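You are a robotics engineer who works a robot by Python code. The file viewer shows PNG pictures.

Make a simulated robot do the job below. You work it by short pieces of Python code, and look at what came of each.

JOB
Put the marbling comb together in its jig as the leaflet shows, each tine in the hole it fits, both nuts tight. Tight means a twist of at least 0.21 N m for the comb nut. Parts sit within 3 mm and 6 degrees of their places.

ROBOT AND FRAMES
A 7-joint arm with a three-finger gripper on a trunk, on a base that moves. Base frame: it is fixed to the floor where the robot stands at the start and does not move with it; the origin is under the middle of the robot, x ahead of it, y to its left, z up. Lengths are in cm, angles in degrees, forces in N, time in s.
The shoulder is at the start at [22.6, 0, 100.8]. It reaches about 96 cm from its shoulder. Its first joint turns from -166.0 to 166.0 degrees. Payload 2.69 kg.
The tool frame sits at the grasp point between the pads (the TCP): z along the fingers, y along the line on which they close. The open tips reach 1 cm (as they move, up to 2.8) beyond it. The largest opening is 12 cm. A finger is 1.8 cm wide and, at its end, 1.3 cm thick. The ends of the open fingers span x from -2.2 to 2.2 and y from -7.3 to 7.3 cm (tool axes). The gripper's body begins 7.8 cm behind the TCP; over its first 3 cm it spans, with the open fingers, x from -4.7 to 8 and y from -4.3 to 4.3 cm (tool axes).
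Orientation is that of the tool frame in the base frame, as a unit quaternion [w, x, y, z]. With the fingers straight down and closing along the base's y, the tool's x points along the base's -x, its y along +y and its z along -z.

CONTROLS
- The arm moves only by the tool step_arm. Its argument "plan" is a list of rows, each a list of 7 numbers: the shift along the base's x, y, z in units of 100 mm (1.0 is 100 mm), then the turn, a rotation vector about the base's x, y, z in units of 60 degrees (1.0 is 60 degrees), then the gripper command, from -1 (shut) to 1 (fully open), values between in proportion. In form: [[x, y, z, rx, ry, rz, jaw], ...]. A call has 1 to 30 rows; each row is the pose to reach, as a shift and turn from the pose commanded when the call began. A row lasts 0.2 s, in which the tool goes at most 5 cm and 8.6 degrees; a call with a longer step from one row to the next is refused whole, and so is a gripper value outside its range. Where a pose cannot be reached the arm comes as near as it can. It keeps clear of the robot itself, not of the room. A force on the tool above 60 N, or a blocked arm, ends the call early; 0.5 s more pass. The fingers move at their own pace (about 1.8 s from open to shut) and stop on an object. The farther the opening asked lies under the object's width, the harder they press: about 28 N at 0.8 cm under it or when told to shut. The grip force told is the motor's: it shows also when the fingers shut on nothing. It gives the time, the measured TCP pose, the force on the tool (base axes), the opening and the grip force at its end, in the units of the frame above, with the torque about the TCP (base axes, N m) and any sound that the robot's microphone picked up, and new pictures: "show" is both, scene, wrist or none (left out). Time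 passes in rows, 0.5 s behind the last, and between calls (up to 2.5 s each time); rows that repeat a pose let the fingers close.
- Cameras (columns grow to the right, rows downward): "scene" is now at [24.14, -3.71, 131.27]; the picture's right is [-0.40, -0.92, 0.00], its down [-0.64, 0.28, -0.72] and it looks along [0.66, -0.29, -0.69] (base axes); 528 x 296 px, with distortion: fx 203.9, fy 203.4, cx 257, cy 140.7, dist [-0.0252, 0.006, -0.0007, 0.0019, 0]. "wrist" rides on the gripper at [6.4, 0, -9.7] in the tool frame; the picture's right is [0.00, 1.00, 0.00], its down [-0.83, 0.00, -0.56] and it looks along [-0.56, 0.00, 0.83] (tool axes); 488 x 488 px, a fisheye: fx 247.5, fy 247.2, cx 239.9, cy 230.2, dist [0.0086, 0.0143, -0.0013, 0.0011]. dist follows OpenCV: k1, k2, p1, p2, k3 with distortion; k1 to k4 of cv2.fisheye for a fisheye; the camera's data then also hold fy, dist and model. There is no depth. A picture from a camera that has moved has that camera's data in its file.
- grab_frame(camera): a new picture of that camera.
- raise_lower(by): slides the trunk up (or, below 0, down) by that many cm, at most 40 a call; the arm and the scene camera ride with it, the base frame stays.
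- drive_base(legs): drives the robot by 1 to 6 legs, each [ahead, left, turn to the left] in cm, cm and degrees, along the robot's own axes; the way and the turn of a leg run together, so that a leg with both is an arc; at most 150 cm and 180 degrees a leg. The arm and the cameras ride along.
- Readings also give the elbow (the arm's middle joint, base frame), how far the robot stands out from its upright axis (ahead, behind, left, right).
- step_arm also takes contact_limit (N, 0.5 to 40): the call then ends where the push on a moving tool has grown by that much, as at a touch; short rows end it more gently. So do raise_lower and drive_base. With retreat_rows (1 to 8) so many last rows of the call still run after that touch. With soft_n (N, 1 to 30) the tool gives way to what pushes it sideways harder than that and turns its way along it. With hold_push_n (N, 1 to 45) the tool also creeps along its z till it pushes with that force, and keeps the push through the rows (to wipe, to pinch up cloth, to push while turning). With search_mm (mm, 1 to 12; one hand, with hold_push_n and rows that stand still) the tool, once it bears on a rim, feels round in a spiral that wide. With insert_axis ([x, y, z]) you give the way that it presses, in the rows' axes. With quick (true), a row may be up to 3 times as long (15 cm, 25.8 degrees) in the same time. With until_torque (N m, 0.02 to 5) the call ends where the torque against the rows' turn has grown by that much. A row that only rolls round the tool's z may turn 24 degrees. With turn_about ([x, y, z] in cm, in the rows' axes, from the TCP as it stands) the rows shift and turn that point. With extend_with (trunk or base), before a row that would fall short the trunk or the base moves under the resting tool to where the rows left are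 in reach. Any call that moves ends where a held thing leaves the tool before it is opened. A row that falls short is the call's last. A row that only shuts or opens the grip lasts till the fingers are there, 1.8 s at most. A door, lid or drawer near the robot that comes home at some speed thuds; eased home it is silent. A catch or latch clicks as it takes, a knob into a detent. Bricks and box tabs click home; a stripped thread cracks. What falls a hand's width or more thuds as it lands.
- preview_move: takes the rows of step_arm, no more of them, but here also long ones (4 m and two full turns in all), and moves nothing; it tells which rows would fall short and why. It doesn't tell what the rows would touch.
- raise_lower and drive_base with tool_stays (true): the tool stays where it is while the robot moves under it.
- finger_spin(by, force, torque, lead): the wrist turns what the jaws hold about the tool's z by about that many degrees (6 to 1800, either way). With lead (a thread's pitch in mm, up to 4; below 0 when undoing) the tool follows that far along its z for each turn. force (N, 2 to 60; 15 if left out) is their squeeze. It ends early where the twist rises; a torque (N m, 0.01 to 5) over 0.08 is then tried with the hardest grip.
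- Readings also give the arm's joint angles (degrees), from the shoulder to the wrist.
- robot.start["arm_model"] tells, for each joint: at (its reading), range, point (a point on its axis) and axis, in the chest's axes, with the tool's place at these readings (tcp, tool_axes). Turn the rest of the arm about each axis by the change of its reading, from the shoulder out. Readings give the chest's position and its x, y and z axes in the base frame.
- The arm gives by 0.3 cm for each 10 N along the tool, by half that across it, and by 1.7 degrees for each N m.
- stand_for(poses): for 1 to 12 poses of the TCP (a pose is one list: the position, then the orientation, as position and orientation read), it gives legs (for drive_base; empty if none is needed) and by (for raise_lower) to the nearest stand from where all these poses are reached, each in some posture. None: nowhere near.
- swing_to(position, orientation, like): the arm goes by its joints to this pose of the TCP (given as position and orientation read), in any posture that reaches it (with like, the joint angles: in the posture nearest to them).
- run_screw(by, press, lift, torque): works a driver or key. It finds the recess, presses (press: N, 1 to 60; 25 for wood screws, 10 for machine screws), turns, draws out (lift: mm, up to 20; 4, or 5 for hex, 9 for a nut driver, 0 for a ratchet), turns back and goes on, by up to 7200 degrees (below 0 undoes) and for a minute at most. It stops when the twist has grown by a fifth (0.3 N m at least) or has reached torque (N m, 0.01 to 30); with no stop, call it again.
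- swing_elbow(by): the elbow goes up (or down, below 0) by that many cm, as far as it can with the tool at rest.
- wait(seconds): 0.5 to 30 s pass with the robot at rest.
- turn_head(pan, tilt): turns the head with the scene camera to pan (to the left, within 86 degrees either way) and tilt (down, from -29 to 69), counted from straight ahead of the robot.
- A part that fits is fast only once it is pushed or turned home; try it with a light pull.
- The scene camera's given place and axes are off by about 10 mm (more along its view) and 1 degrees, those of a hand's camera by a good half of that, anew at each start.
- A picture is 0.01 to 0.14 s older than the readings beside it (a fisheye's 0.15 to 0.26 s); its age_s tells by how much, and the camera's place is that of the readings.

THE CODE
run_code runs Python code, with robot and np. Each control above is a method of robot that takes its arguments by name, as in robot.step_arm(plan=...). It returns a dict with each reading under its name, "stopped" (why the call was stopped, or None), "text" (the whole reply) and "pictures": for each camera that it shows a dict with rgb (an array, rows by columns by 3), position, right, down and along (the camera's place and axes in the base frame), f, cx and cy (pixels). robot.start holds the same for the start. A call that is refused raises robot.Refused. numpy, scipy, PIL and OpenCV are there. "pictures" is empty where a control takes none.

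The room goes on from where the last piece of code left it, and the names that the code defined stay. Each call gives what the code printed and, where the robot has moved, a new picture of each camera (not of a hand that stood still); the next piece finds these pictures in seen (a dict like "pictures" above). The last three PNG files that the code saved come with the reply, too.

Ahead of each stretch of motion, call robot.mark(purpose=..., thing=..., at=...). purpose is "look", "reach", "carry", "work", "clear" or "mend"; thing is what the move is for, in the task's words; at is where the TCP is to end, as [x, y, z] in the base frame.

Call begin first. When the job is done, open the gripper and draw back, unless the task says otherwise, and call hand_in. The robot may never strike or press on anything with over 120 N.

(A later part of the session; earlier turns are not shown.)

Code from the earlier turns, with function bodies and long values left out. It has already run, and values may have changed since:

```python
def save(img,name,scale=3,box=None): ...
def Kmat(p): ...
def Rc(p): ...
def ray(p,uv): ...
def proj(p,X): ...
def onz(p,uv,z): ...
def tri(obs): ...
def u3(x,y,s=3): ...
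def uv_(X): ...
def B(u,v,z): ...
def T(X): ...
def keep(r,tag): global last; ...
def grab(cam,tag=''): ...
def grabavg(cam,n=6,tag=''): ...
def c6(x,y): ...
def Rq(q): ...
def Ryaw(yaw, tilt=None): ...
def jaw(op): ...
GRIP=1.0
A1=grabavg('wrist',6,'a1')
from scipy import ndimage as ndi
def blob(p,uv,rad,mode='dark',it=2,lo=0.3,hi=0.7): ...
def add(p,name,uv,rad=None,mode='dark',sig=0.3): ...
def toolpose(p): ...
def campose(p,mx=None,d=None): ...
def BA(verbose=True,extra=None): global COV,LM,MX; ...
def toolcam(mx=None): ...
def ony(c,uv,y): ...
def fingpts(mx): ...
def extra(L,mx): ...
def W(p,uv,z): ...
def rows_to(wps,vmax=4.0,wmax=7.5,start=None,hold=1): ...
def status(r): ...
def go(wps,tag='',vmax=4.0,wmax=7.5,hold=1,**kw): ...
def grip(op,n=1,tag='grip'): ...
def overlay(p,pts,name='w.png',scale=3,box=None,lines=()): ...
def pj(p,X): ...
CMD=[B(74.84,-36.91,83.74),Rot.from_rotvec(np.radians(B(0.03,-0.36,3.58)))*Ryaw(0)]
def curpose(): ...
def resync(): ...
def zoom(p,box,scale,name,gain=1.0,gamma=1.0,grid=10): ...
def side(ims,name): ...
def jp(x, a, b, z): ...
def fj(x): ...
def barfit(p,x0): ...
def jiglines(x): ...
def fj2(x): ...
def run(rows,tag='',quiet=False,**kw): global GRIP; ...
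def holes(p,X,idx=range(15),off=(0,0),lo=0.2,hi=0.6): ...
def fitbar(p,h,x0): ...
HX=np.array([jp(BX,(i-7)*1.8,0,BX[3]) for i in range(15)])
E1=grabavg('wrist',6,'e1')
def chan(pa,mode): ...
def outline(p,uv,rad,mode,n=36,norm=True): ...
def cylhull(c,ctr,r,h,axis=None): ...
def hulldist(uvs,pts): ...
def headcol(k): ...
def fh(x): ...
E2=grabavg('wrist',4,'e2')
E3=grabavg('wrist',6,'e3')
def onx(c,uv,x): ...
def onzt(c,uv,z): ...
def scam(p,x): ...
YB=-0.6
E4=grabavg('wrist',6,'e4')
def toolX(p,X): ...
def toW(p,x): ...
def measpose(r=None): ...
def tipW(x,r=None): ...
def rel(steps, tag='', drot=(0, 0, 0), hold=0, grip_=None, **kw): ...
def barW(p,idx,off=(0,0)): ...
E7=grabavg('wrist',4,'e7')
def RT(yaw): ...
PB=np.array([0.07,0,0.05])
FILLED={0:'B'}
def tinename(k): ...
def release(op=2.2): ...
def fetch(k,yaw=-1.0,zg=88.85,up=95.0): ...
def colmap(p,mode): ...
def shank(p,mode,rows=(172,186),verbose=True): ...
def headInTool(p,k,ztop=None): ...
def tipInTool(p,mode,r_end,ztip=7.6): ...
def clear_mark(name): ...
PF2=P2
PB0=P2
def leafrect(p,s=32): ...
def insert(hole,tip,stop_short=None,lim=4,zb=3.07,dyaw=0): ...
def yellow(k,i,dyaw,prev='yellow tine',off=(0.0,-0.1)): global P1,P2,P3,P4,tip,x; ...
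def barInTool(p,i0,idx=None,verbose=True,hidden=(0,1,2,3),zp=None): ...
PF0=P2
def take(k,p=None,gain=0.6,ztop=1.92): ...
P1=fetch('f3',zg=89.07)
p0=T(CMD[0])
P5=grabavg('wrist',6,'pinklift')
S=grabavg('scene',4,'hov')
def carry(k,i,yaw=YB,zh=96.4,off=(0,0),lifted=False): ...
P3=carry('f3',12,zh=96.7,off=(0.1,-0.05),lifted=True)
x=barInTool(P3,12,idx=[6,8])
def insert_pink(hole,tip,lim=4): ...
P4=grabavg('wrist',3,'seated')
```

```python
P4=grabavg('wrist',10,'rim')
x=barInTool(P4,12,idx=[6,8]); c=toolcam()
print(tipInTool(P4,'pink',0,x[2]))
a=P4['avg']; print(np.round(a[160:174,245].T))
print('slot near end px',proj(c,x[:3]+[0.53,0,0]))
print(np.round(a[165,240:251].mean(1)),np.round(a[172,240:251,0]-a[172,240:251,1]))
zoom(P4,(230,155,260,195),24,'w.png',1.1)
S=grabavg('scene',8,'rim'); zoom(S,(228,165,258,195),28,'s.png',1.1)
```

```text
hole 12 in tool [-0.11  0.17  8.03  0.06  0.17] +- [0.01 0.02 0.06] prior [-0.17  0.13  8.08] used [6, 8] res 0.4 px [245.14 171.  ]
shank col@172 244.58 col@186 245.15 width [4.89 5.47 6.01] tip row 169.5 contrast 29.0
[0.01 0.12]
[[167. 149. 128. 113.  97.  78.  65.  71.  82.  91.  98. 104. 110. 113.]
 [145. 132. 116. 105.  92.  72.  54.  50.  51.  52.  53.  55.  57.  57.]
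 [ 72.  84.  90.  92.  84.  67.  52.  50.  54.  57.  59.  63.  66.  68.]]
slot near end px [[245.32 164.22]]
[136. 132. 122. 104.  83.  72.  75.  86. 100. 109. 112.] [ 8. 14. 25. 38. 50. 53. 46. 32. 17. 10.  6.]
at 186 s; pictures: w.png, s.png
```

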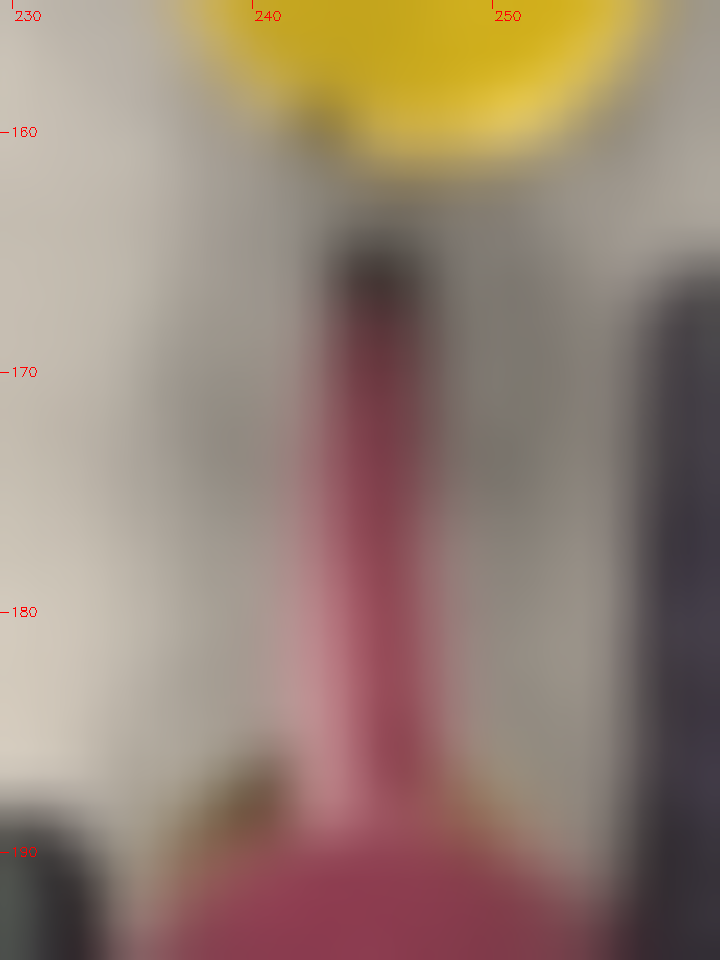

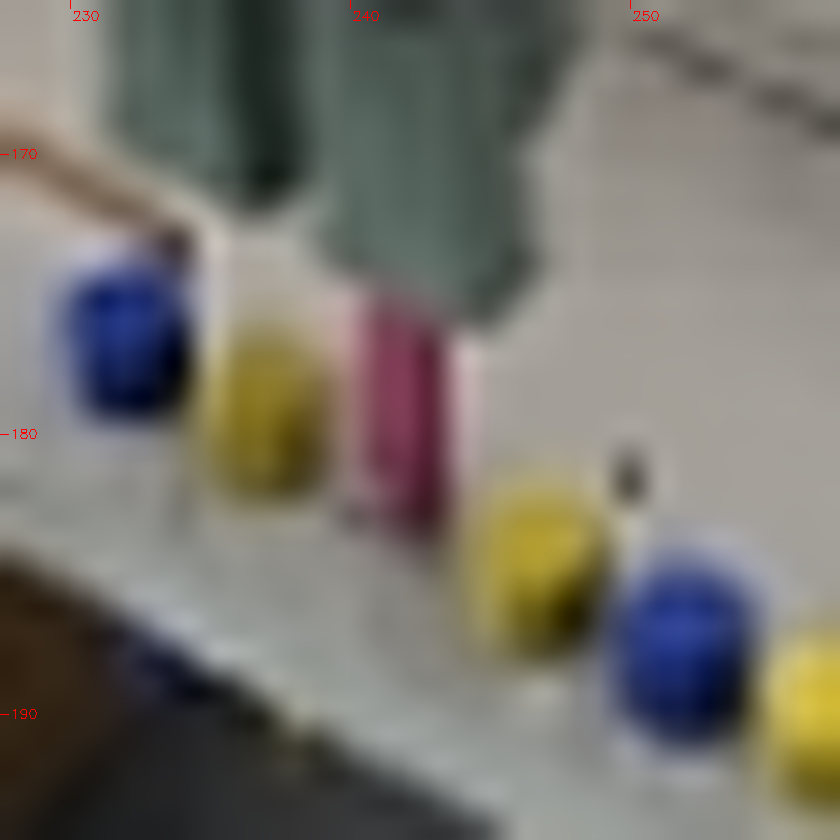

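```python
robot.mark(purpose='mend',thing='pink tine',at=list(B(HX[12][0],HX[12][1],91.9)))
p0=T(CMD[0]); R0=CMD[1]; d=np.array([-0.05,-0.11,0]); tr=x[2]-4.15
r=go([(p0+d*0.7+[0,0,0.15],R0,GRIP,0.15),(p0+d+[0,0,0.1],R0,GRIP,0.1),(p0+d+[0,0,-0.5],R0,GRIP,0.25),(p0+d+[0,0,-tr],R0,GRIP,0.5)],'insert',hold=1,contact_limit=6,quiet=True)
print(p0[2]-T(CMD[0])[2],tr)
P4=grabavg('wrist',6,'in'); zoom(P4,(205,120,285,270),6,'w.png',1.2); x=barInTool(P4,12,idx=[6,8])
```

```text
insert t 189.6 [68.1  21.58 91.83] F [-1.64  2.68  1.8 ] open 1.2 19.0 err [-0.14 -0.02 -0.05] [0.33 0.24 0.22]  
3.8772797754798063 3.8772797754798045
hole 12 in tool [-0.13  0.12  4.18  0.    0.15] +- [0.01 0.03 0.08] prior [-0.25  0.16  4.18] used [8] res 0.0 px [245.78 193.49]
at 190 s; pictures: scene, wrist, w.png
```

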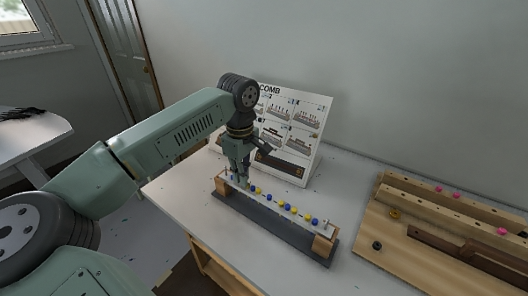

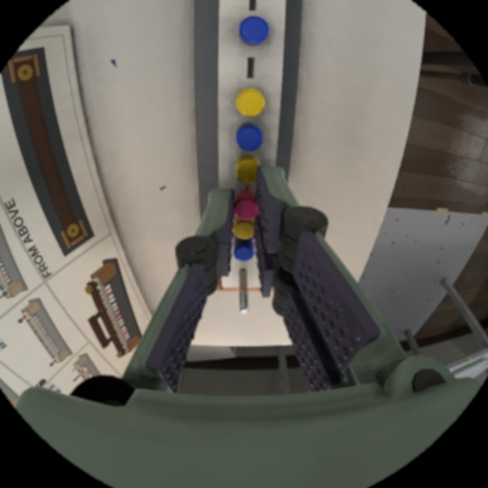

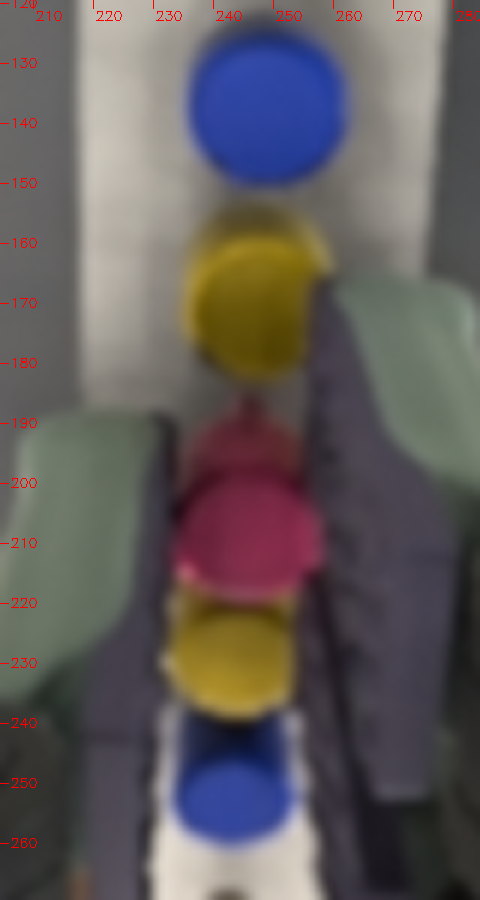

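```python
clear_mark('pink tine'); release()
P6=grabavg('wrist',4,'rel'); zoom(P6,(205,120,285,270),6,'w.png',1.2); print(last['text'])
```

```text
open t 190.1 [68.22 21.43 91.81] F [-0.26  0.94  0.6 ] open 2.2 0.0 err [-0.02 -0.16 -0.07] [-0.06  0.09  0.06]  
time: 190.1
position: [71.24, -6.18, 91.81]
orientation: [0.001, -0.553, 0.833, 0.0]
contact_force: [0.2, -0.2, 0.4]
mean force: [0.12, 0.97, 0.6]
ft_torque: [0.01, 0.01, -0.02]
opening: 2.2
grasp_force: 0.0
joint angles: [-100.0, 101.8, 76.5, 105.7, 74.9, 99.4, 82.0]
elbow: [39.31, 9.09, 108.65]
joints allow a turn about the tool's z of: [90.0, -100.0]
trunk travel left (down, up): [-58.0, 3.3]
robot x, y, heading: [7.31, -15.67, -22.4]
stands out: [59.6, 30.6, 42.1, 30.6]
chest position: [18.89, -20.68, 100.42]
chest axes: [[0.9245, -0.3812, 0.0], [0.3812, 0.9245, 0.0], [0.0, 0.0, 1.0]]
head pan, tilt: [35.0, 36.1]
at 190 s; pictures: scene, wrist, w.png
```

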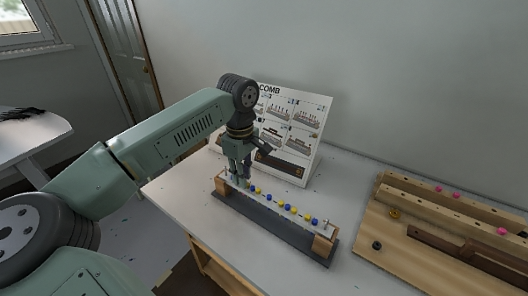

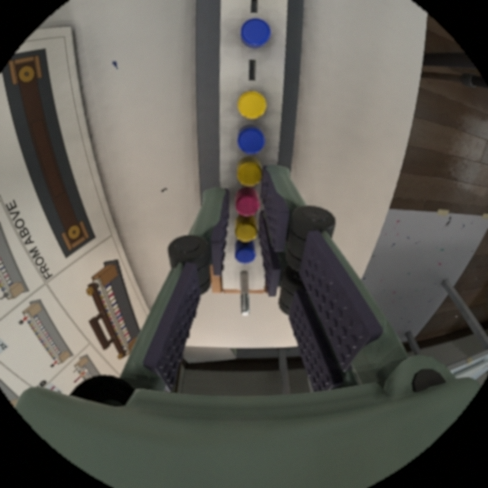

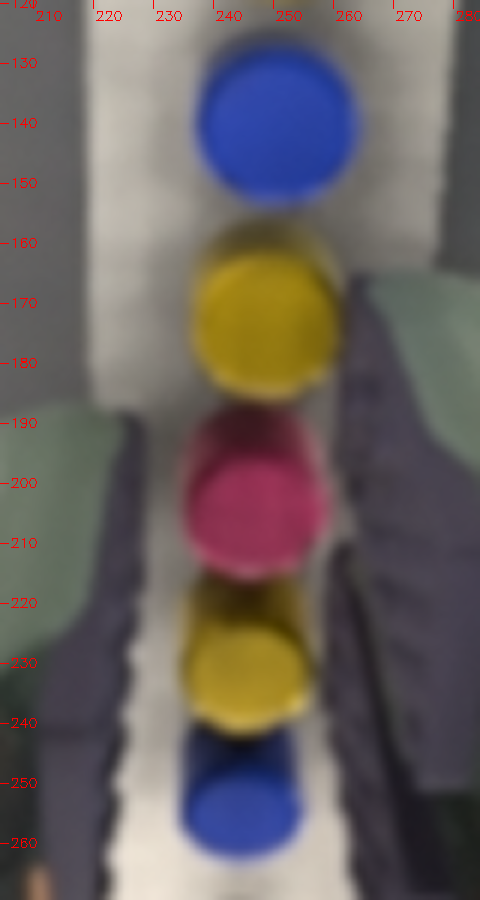

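```python
FILLED[12]='P'; PH12=P3
def headrow(p,mode):
    f=colmap(p,mode); ys=np.arange(210,228,0.1); pr=ndi.map_coordinates(f,[ys,ys*0+245.5],order=3); g=-np.gradient(ndi.gaussian_filter1d(pr,5)); return ys[np.argmax(g)]
print(headrow(PH12,'pink'),tipInTool(PH12,'pink',0.38,8.0))
P1=fetch('b3',zg=89.07); P2=take('b3',P1,ztop=2.12)
P3=carry('b3',8,zh=96.7,off=(0.12,-0.15))
x=barInTool(P3,8,idx=[2,6]); tip=tipInTool(P3,'pink',0.38,8.0); print(tip,headrow(P3,'pink'))
side([zoom(P2,(215,120,275,230),10,None,1.3),zoom(P3,(215,120,275,230),10,None,1.1)],'w.png')
```

```text
shank col@172 244.67 col@186 244.73 width [4.79 5.45 6.73] tip row 167.8 contrast 59.0
218.9999999999995 [-0.23  0.13]
to b3 t 194.3 [ 98.65 -25.1   88.93] F [0.57 0.45 0.4 ] open 2.38 0.1 err [-0.16  0.01 -0.14] [0.23 0.3  0.2 ]  
   head in tool [-0.08 -0.12  2.72] 0.54
grip t 195.6 [ 98.75 -25.08  89.04] F [ 1.65 -0.08 -0.6 ] open 1.19 20.2 err [-0.15  0.02 -0.03] [0.23 0.3  0.2 ]  
hover t 199.9 [67.8  14.46 96.65] F [-0.29  0.09  0.18] open 1.19 19.4 err [-0.26 -0.06 -0.05] [ 0.23  0.31 -0.2 ]  
hole 8 in tool [-0.14 -0.05  8.89  0.07  0.16] +- [0.01 0.01 0.05] prior [-0.15 -0.08  9.  ] used [2, 6] res 0.3 px [241.92 167.49]
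shank col@172 243.46 col@186 244.42 width [4.85 5.2  6.01] tip row 165.3 contrast 71.0
[-0.04  0.01] 220.7999999999994
at 200 s; pictures: scene, wrist, w.png
```

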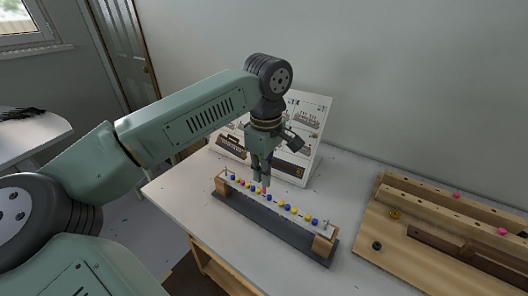

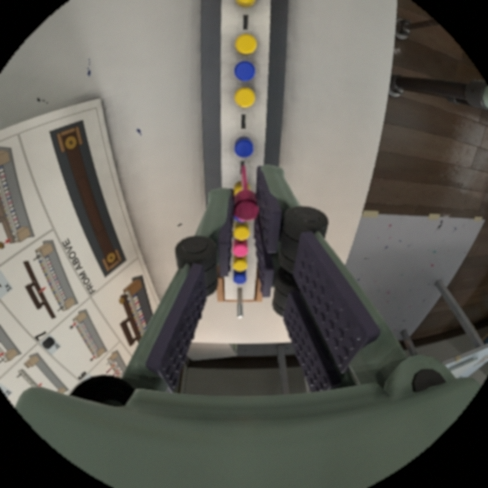

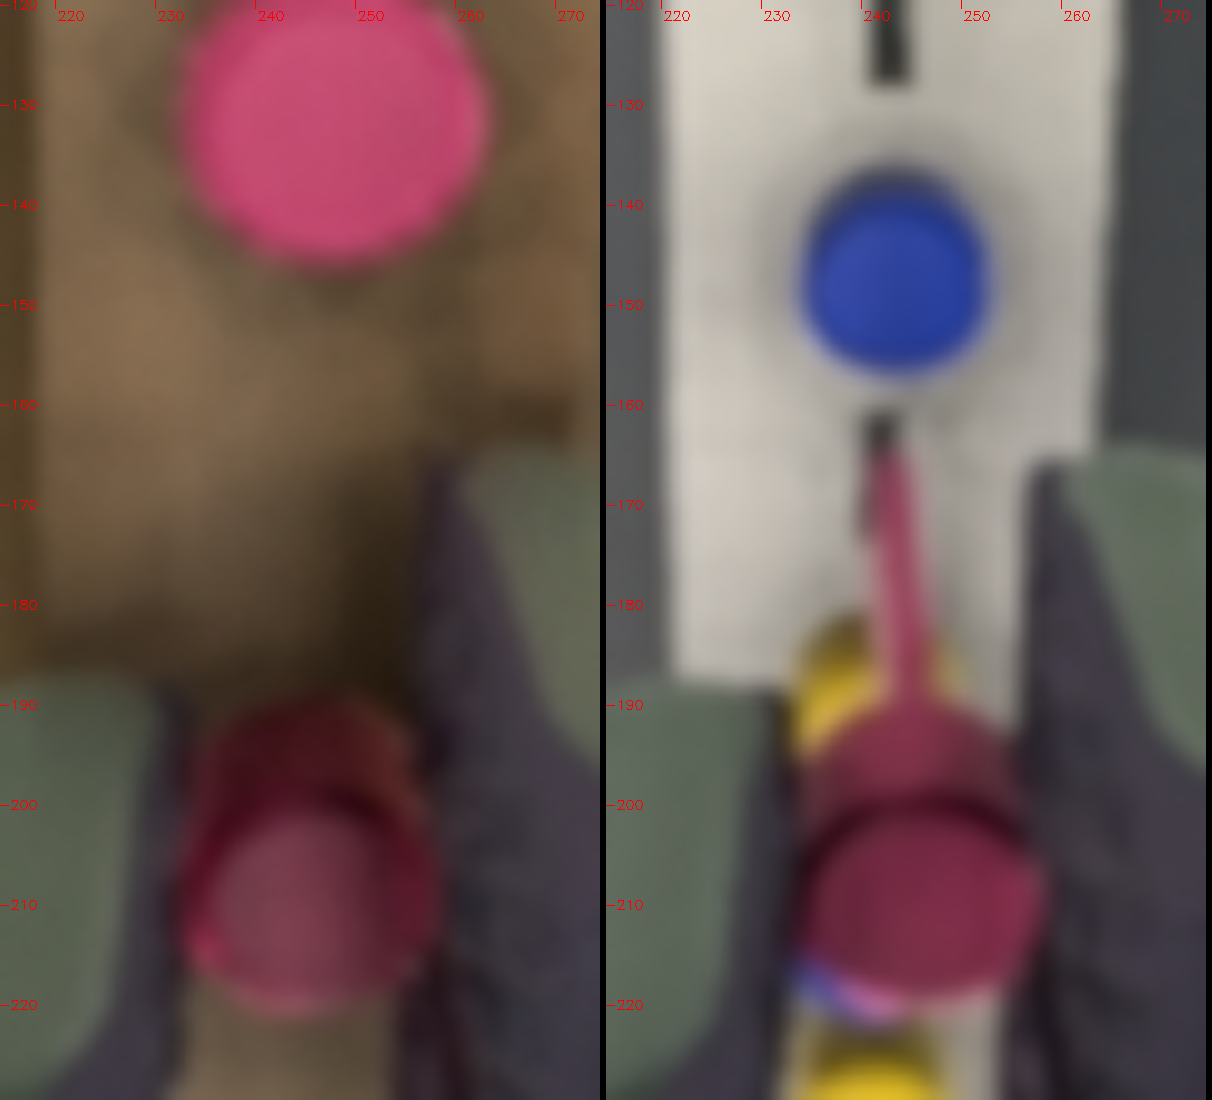

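```python
def insert_pink(hole,tip,head=(0,0.06),lim=6):
    d=T(CMD[1].apply([hole[0]-tip[0],hole[1]-tip[1],0])); tr=hole[2]-4.15; gap=hole[2]-8.0
    e=T(CMD[1].apply([tip[0]-head[0],tip[1]-head[1],0]))*0.6
    p0=T(CMD[0]); R0=CMD[1]
    def P(dz,ex=0): return p0+[d[0],d[1],-dz]+e*ex
    wps=[(P(max(gap-0.5,0.15)),R0,GRIP,0.35),(P(gap+0.5),R0,GRIP,0.25),(P(tr,1),R0,GRIP,0.5)]
    r=go(wps,'insert',hold=1,contact_limit=lim,quiet=True); went=p0[2]-T(CMD[0])[2]
    print('   corr',d[:2],'went',round(went,2),'of',round(tr,2)); return tr-went
left=insert_pink(x,(-0.02,0.01))
P4=grabavg('wrist',4,'in'); ims=[zoom(P4,(205,120,285,270),6,None,1.2)]
if left<0.3:
    clear_mark('pink tine'); release(); P6=grabavg('wrist',4,'rel'); ims.append(zoom(P6,(205,120,285,270),6,None,1.2)); FILLED[8]='P'
side(ims,'w.png')
```

```text
insert t 203.1 [67.96 14.66 91.87] F [-2.9  -1.09  1.7 ] open 1.19 18.9 err [-0.18  0.02 -0.09] [ 0.01  0.59 -0.2 ]  
   corr [0.06 0.12] went 4.74 of 4.74
open t 203.9 [68.12 14.65 91.93] F [-0.95 -0.37  0.25] open 2.22 0.1 err [-0.03  0.01 -0.03] [-0.09  0.25 -0.2 ]
at 204 s; pictures: scene, wrist, w.png
```

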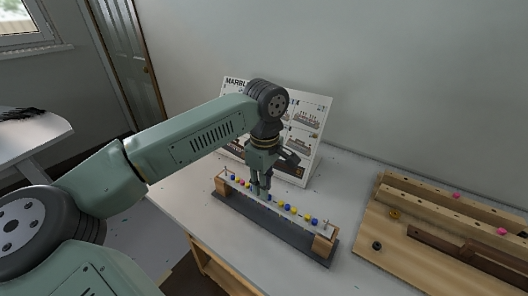

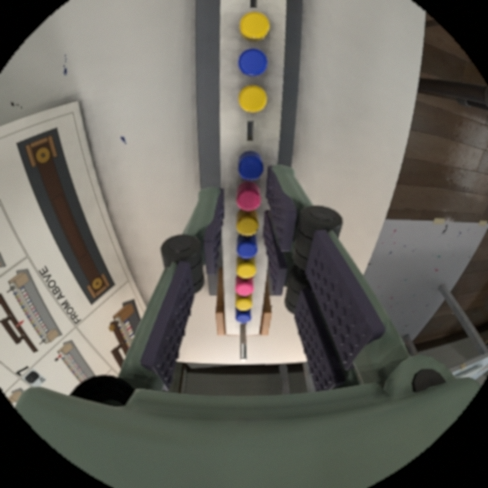

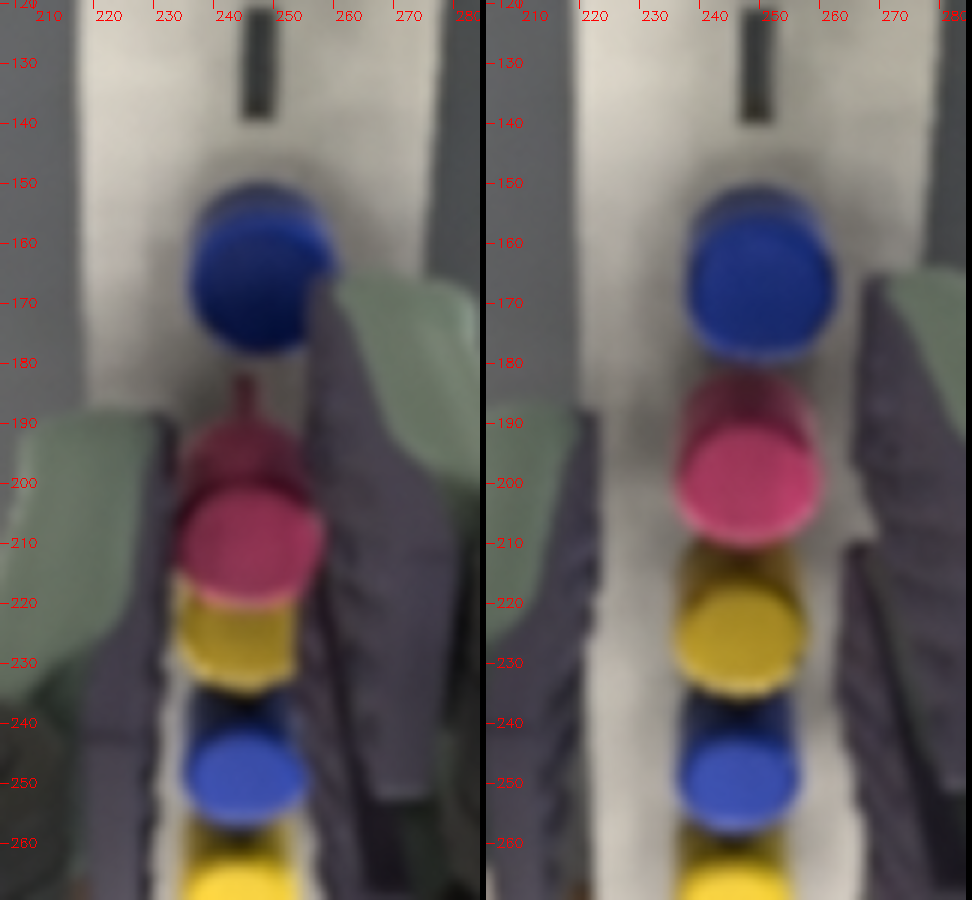

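```python
P1=fetch('b2',zg=89.1); P2=take('b2',P1,ztop=2.12)
P3=carry('b2',6,zh=96.7,off=(0.1,-0.1))
x=barInTool(P3,6,idx=[2]); tip=tipInTool(P3,'pink',0.38,8.0); print(tip,headrow(P3,'pink'))
side([zoom(P2,(215,120,275,230),10,None,1.3),zoom(P3,(215,120,275,230),10,None,1.1)],'w.png')
def slotend(p,col0,row0):
    g=p['avg'].mean(2); cols=np.arange(int(col0)-6,int(col0)+7); y=int(row0)+2
    ys=np.arange(row0-4,row0+4,0.1); pr=ndi.map_coordinates(g,[ys,ys*0+col0],order=3); ye=ys[np.argmin(np.gradient(ndi.gaussian_filter1d(pr,4)))]
    v=ndi.map_coordinates(g,[cols*0+ye+1.5,cols],order=3); bg=np.linspace(v[0],v[-1],len(v)); w=np.clip((bg-v)/(bg-v).max()-0.3,0,1)
    return np.array([(w*cols).sum()/w.sum(),ye])
c=toolcam(); u=proj(c,x[:3]+[0.53,0,0])[0]; se=slotend(P3,*u); print(u,se,onzt(c,se,x[2])-[0.53,0,0])
```

```text
to b2 t 208.0 [ 98.61 -29.13  89.07] F [-1.06  0.21  0.5 ] open 2.48 0.1 err [-0.12 -0.02 -0.03] [-0.15  0.15  0.04]  
   head in tool [-0.08 -0.07  2.72] 0.55
grip t 209.2 [ 98.65 -29.04  89.18] F [ 0.65 -0.27  0.2 ] open 1.2 20.8 err [-0.15  0.07  0.08] [-0.28 -0.04  0.04]  
hover t 213.5 [67.86 10.95 96.72] F [ 0.39 -0.13 -0.01] open 1.2 20.9 err [-0.14 -0.01  0.02] [0.04 0.02 0.06]  
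hole 6 in tool [0.04 0.05 9.02 0.   0.15] +- [0.01 0.03 0.08] prior [-0.07  0.05  9.02] used [2] res 0.0 px [243.3  164.71]
shank col@172 243.77 col@186 244.64 width [4.98 5.72 6.54] tip row 166.0 contrast 66.0
[-0.09  0.04] 220.5999999999994
[243.46 158.18] [243.31 159.08] [[-0.03  0.04  9.02]]
at 214 s; pictures: scene, wrist, w.png
```

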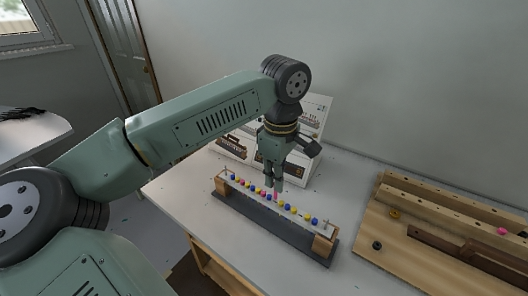

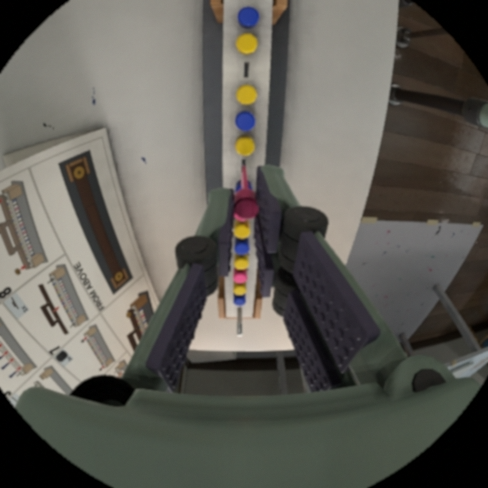

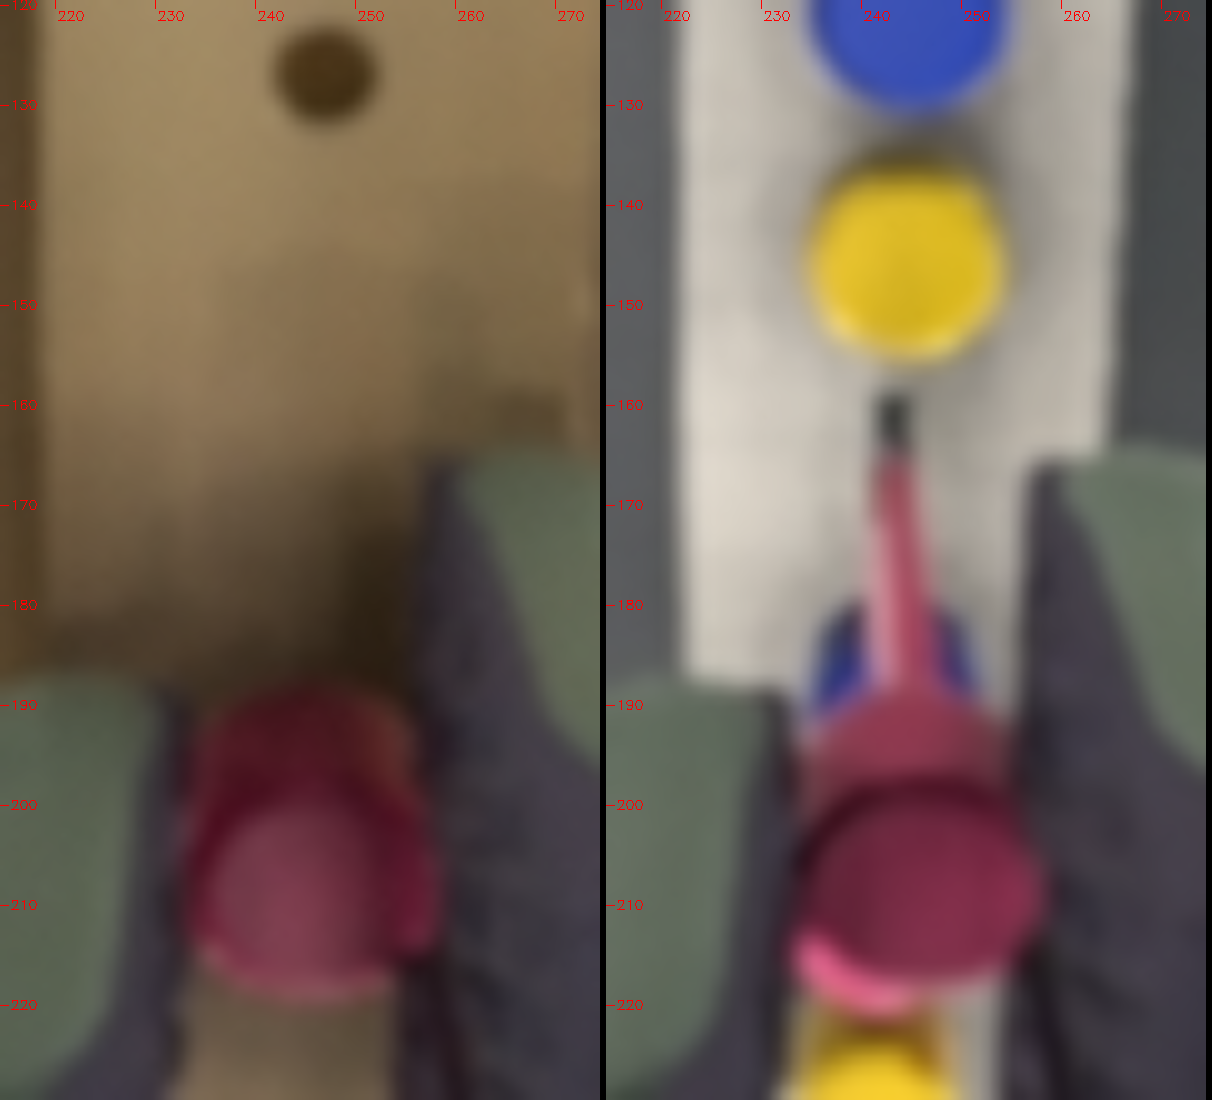

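```python
x[:3]=[0.01,0.05,8.95]
left=insert_pink(x,(-0.09,0.03))
P4=grabavg('wrist',4,'in'); ims=[zoom(P4,(205,120,285,270),6,None,1.2)]
if left<0.3:
    clear_mark('pink tine'); release(); P6=grabavg('wrist',4,'rel'); ims.append(zoom(P6,(205,120,285,270),6,None,1.2)); FILLED[6]='P'
side(ims,'w.png')
```

```text
insert t 216.7 [67.91 10.95 91.88] F [ 0.17 -0.15  0.1 ] open 1.2 20.5 err [-0.08  0.03 -0.02] [0.04 0.02 0.06]  
   corr [-0.02 -0.1 ] went 4.8 of 4.8
open t 217.5 [67.91 10.95 91.88] F [ 0.09  0.23 -0.09] open 2.21 0.2 err [-0.08  0.03 -0.02] [0.04 0.02 0.06]
at 218 s; pictures: scene, wrist, w.png
```

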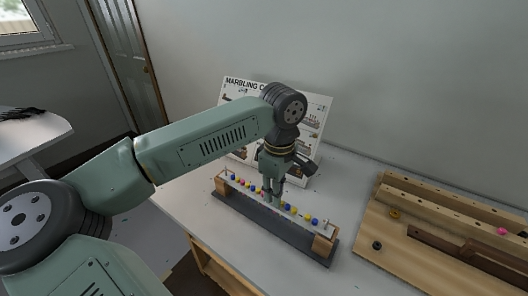

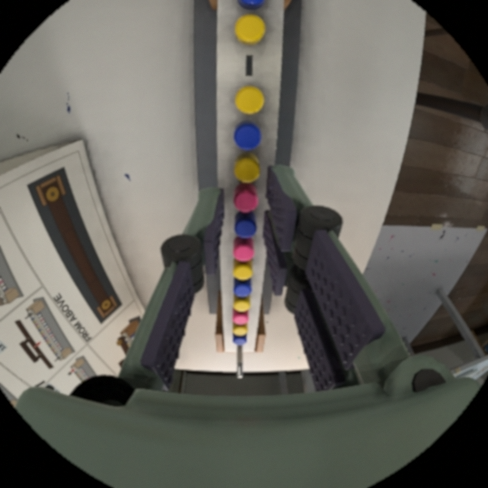

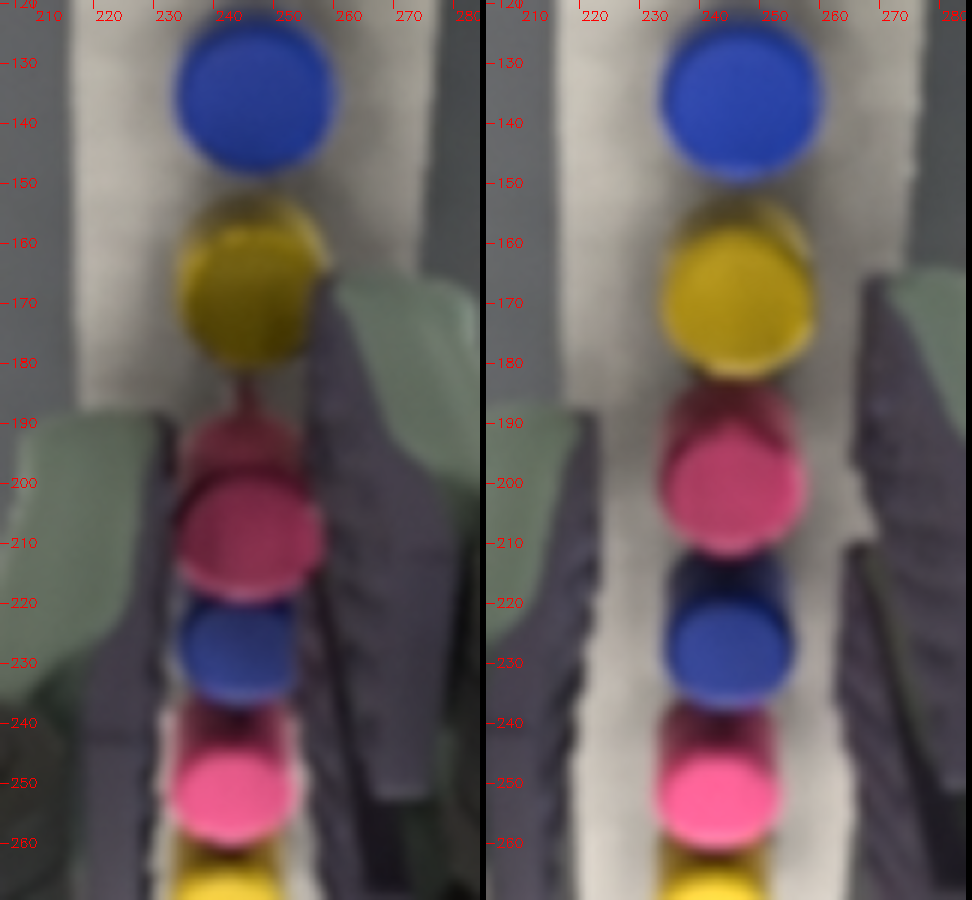

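```python
P1=fetch('f1',zg=89.1); P2=take('f1',P1,ztop=2.12); PF1=P2
P3=carry('f1',2,zh=96.7,off=(0.06,-0.1))
tip=tipInTool(P3,'pink',0.38,8.0); print(tip)
x=toolX(P3,HX[2]); print(x)
side([zoom(P2,(215,120,275,230),10,None,1.3),zoom(P3,(215,120,275,230),10,None,1.1)],'w.png')
u=proj(c,x[:3]+[0.53,0,0])[0]; se=slotend(P3,243.5,159); print(u,se,onzt(c,se,8.95)-[0.5,0,0])
```

```text
to f1 t 221.4 [ 90.99 -37.    89.  ] F [-0.51 -0.86 -0.5 ] open 2.46 0.1 err [-0.11 -0.05 -0.1 ] [0.17 0.21 0.04]  
   head in tool [ 0.06 -0.12  2.72] 0.43
grip t 222.3 [ 91.06 -37.07  89.02] F [-0.65 -0.27 -0.1 ] open 1.26 21.3 err [-0.14 -0.04 -0.08] [-0.12 -0.01  0.14]  
hover t 226.4 [67.82  3.7  96.71] F [-0.4   0.06  0.04] open 1.19 20.4 err [-0.06 -0.06  0.01] [-0.06  0.09  0.06]  
shank col@172 243.67 col@186 244.5 width [4.97 5.73 7.42] tip row 167.2 contrast 57.0
[-0.18  0.04]
[-0.15  0.08  9.08]
[243.77 160.33] [243.41 159.6 ] [[-0.02  0.05  8.95]]
at 226 s; pictures: scene, wrist, w.png
```

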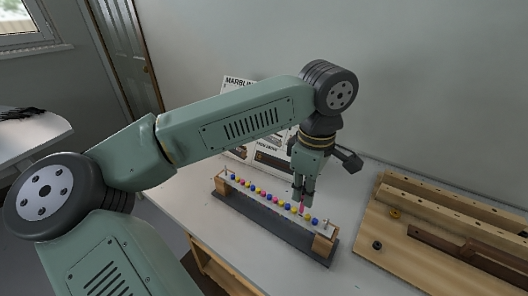

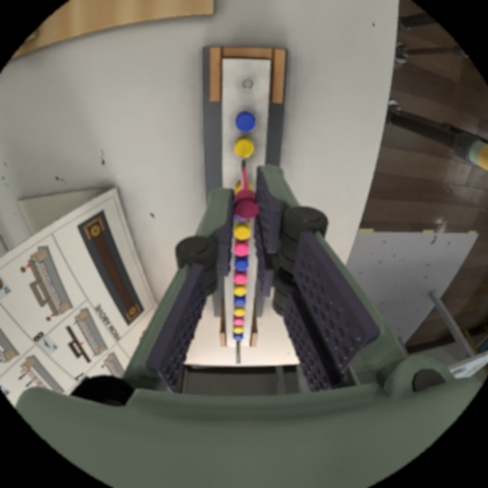

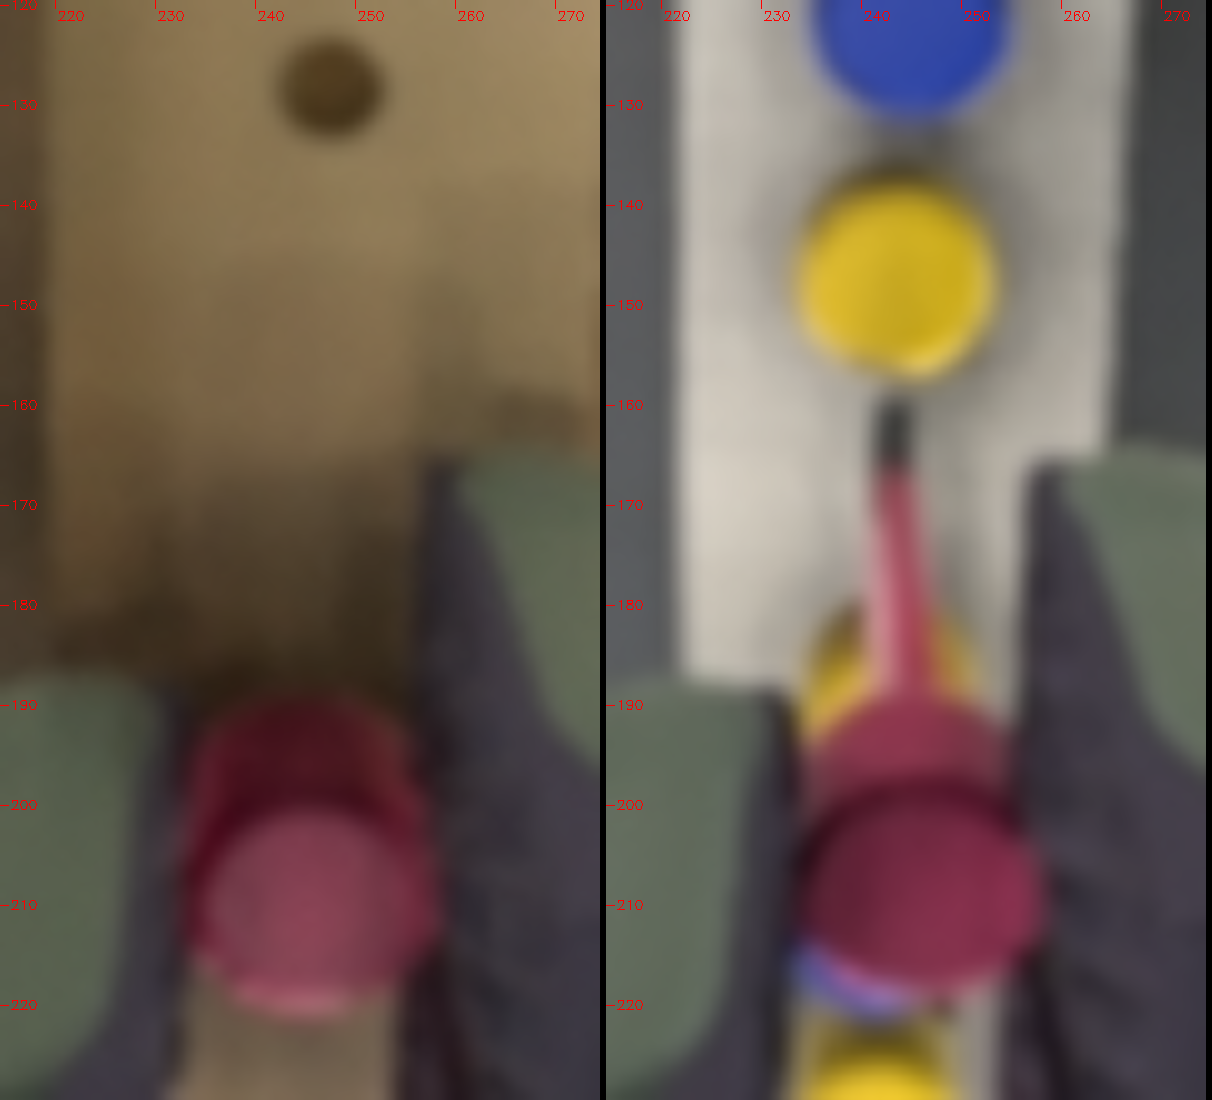

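```python
PH2=P3
left=insert_pink(np.array([-0.04,0.05,8.97]),(-0.17,0.03))
P4=grabavg('wrist',4,'in'); ims=[zoom(P4,(205,120,285,270),6,None,1.2)]
if left<0.3:
    clear_mark('pink tine'); release(); P6=grabavg('wrist',6,'rel'); ims.append(zoom(P6,(205,120,285,270),6,None,1.2)); FILLED[2]='P'
side(ims,'w.png')
side([zoom(E1,(380,170,420,210),10,None,1.6),zoom(E2,(402,190,442,230),10,None,1.6),zoom(PB0,(222,44,262,84),10,None,2.2),zoom(PF0,(112,108,152,148),10,None,2.2)],'w2.png')
side([zoom(E2,(280,150,330,205),8,None,1.3),zoom(PF2,(155,95,205,150),8,None,1.6),zoom(PF0,(250,330,295,370),10,None,1.0),zoom(A1,(243,305,270,330),14,None,1.3)],'w3.png')
```

```text
insert t 229.6 [67.76  3.76 91.79] F [0.  1.3 0.3] open 1.19 20.0 err [-0.12  0.02 -0.09] [-0.09  0.24  0.06]  
   corr [-0.02 -0.13] went 4.82 of 4.82
open t 230.4 [67.77  3.75 91.8 ] F [-0.2   0.09  0.24] open 2.18 0.0 err [-0.11  0.01 -0.08] [-0.06  0.09  0.06]
at 230 s; pictures: scene, wrist, w.png, w2.png, w3.png
```

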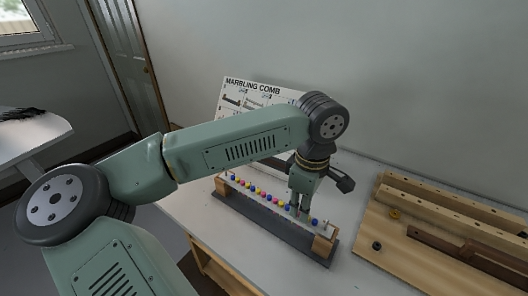

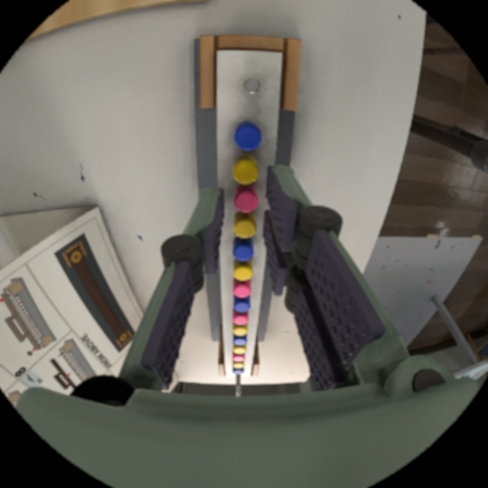

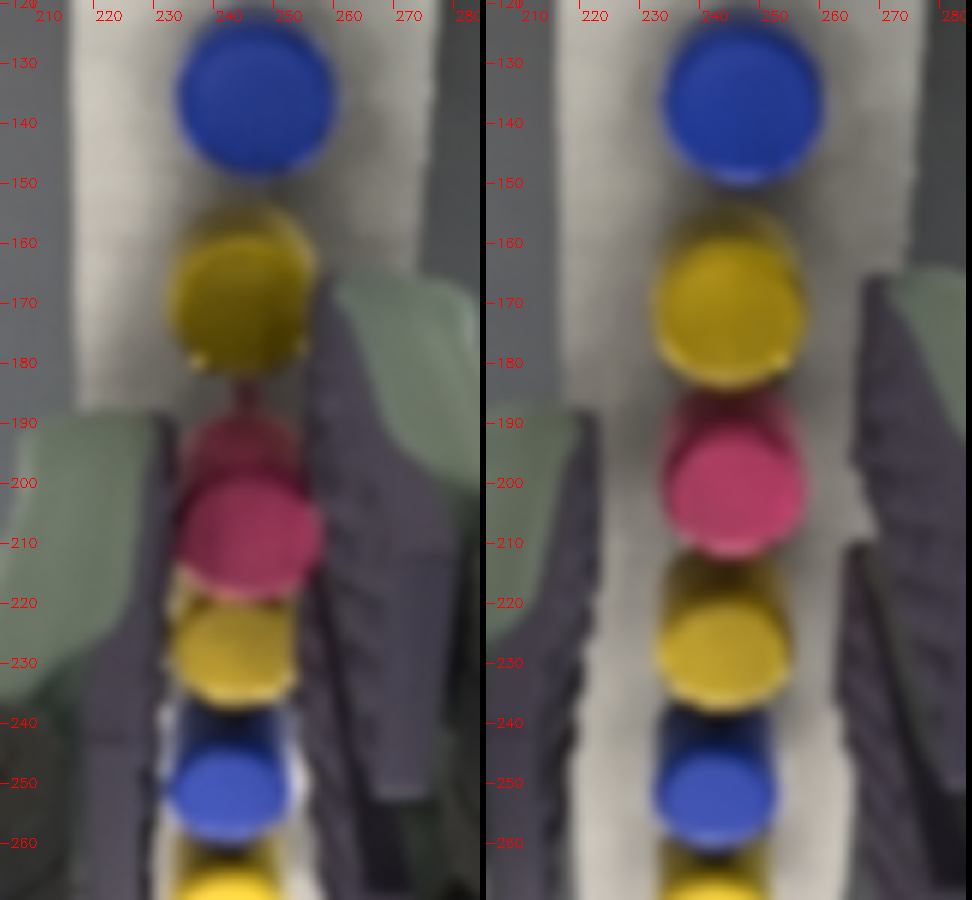

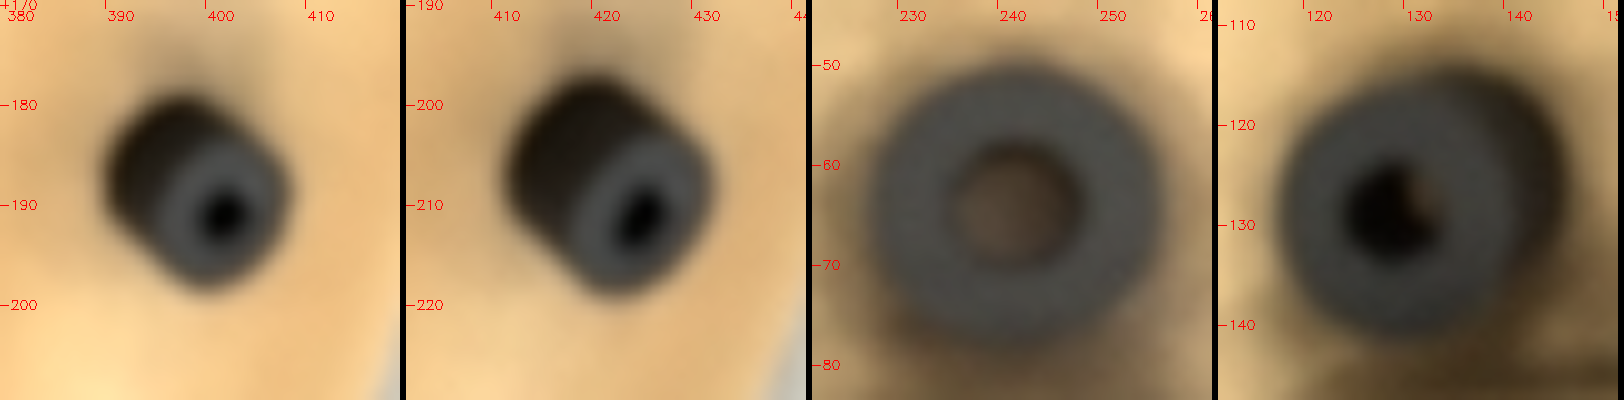

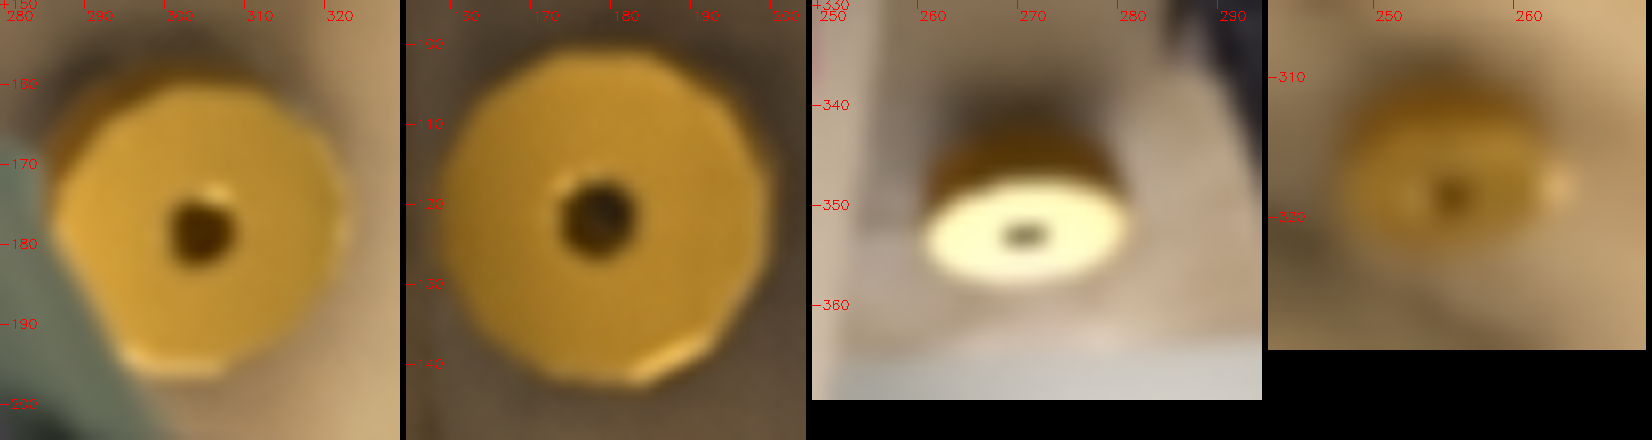

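```python
def TRI(L):
    X,e=tri([(campose(p),np.array(u,float)) for p,u in L]); return T(X),np.array(e).ravel()
print('spacerL top',*TRI([(E1,(401.9,191)),(E2,(424.8,211)),(A1,(321.1,287.8)),(E3,(274.3,17.8))]))
print('spacerR top',*TRI([(PB0,(242,64)),(PF0,(128.8,128.5))]))
print('nutL top',*TRI([(E2,(304.7,178.6)),(PF0,(270.8,353)),(A1,(255.7,318.6)),(E1,u3(875,481))]))
print('nutR top',*TRI([(PF2,(178.4,122)),(PF0,u3(377,456,2)),(PB0,u3(583,366,2)),(P5,(188.3,44.5))]))
print('capL',*TRI([(E1,blob(E1,u3(993,303),8)),(E2,blob(E2,(354,107),8)),(A1,blob(A1,u3(739,887),4))]))
print('capR',*TRI([(PF0,blob(PF0,u3(729,34,2),9)),(A1,blob(A1,u3(228,525),5))]))
for z in (81.6,):
    print('spacer dia',W(PB0,(227.5,64),z),W(PB0,(256.3,64),z),'bore',W(PB0,(235.3,64),z),W(PB0,(248.7,64),z))
    print('nut dia',W(PF2,(178.5,100.5),z),W(PF2,(178.5,142.3),z),'bore',W(PF2,(178.4,117),z),W(PF2,(178.4,127.3),z))
print('rack back end',W(PB0,u3(439,184,2),85.65),W(PB0,u3(556,189,2),85.65),'front rack end',W(PF2,u3(439,17,2),85.65),W(PF2,u3(562,20,2),85.65))
print('front rack left end',W(E1,u3(670,715),85.65),W(E1,u3(771,715),85.65))
print('cap end',W(E1,u3(932,357),81.7),W(E1,u3(1037,370),81.7))
side([zoom(E4,(228,120,258,160),12,None,1.3),zoom(E7,(230,140,270,195),9,None,1.3),zoom(P6,(232,66,272,106),10,None,1.2),zoom(PH2,(232,66,262,100),12,None,1.2)],'w.png')
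side([zoom(A1,(280,250,315,290),12,None,1.2),zoom(E3,(350,140,395,180),12,None,1.2),zoom(E1,(425,295,460,335),12,None,1.2)],'w2.png')
save(PF1['rgb'],'w3.png',2)
```

```text
spacerL top [ 74.72 -14.06  81.82] [-0.3  0.1 -0.2  1.1 -0.2 -0.3  0.5 -0.7]
spacerR top [ 98.56 -44.59  82.25] [-0.4 -0.7  0.4  0.6]
nutL top [ 87.1  -16.63  82.04] [ 0.3  1.3  0.3 -0.2 -0.5 -0.1 -0.1 -0.1]
nutR top [ 95.15 -36.68  82.22] [-0.5 -0.9  1.1  0.5 -1.2  0.4  0.2 -0.2]
capL [ 83.93 -21.96  81.7 ] [-0.  -0.5  0.3  1.2 -0.3 -0.1]
capR [ 83.37 -52.38  81.7 ] [-0.1  0.6 -0.3 -0.1]
spacer dia [[ 99.42 -44.6   81.6 ]] [[ 97.65 -44.6   81.6 ]] bore [[ 98.94 -44.59  81.6 ]] [[ 98.12 -44.59  81.6 ]]
nut dia [[ 95.16 -37.98  81.6 ]] [[ 95.38 -35.11  81.6 ]] bore [[ 95.24 -36.87  81.6 ]] [[ 95.29 -36.16  81.6 ]]
rack back end [[ 99.65 -42.94  85.65]] [[ 96.87 -42.85  85.65]] front rack end [[ 92.16 -42.72  85.65]] [[ 89.37 -42.71  85.65]]
front rack left end [[ 92.91 -11.09  85.65]] [[ 90.14 -11.07  85.65]]
cap end [[ 85.65 -20.26  81.7 ]] [[ 82.47 -20.17  81.7 ]]
at 230 s; pictures: w.png, w2.png, w3.png
```

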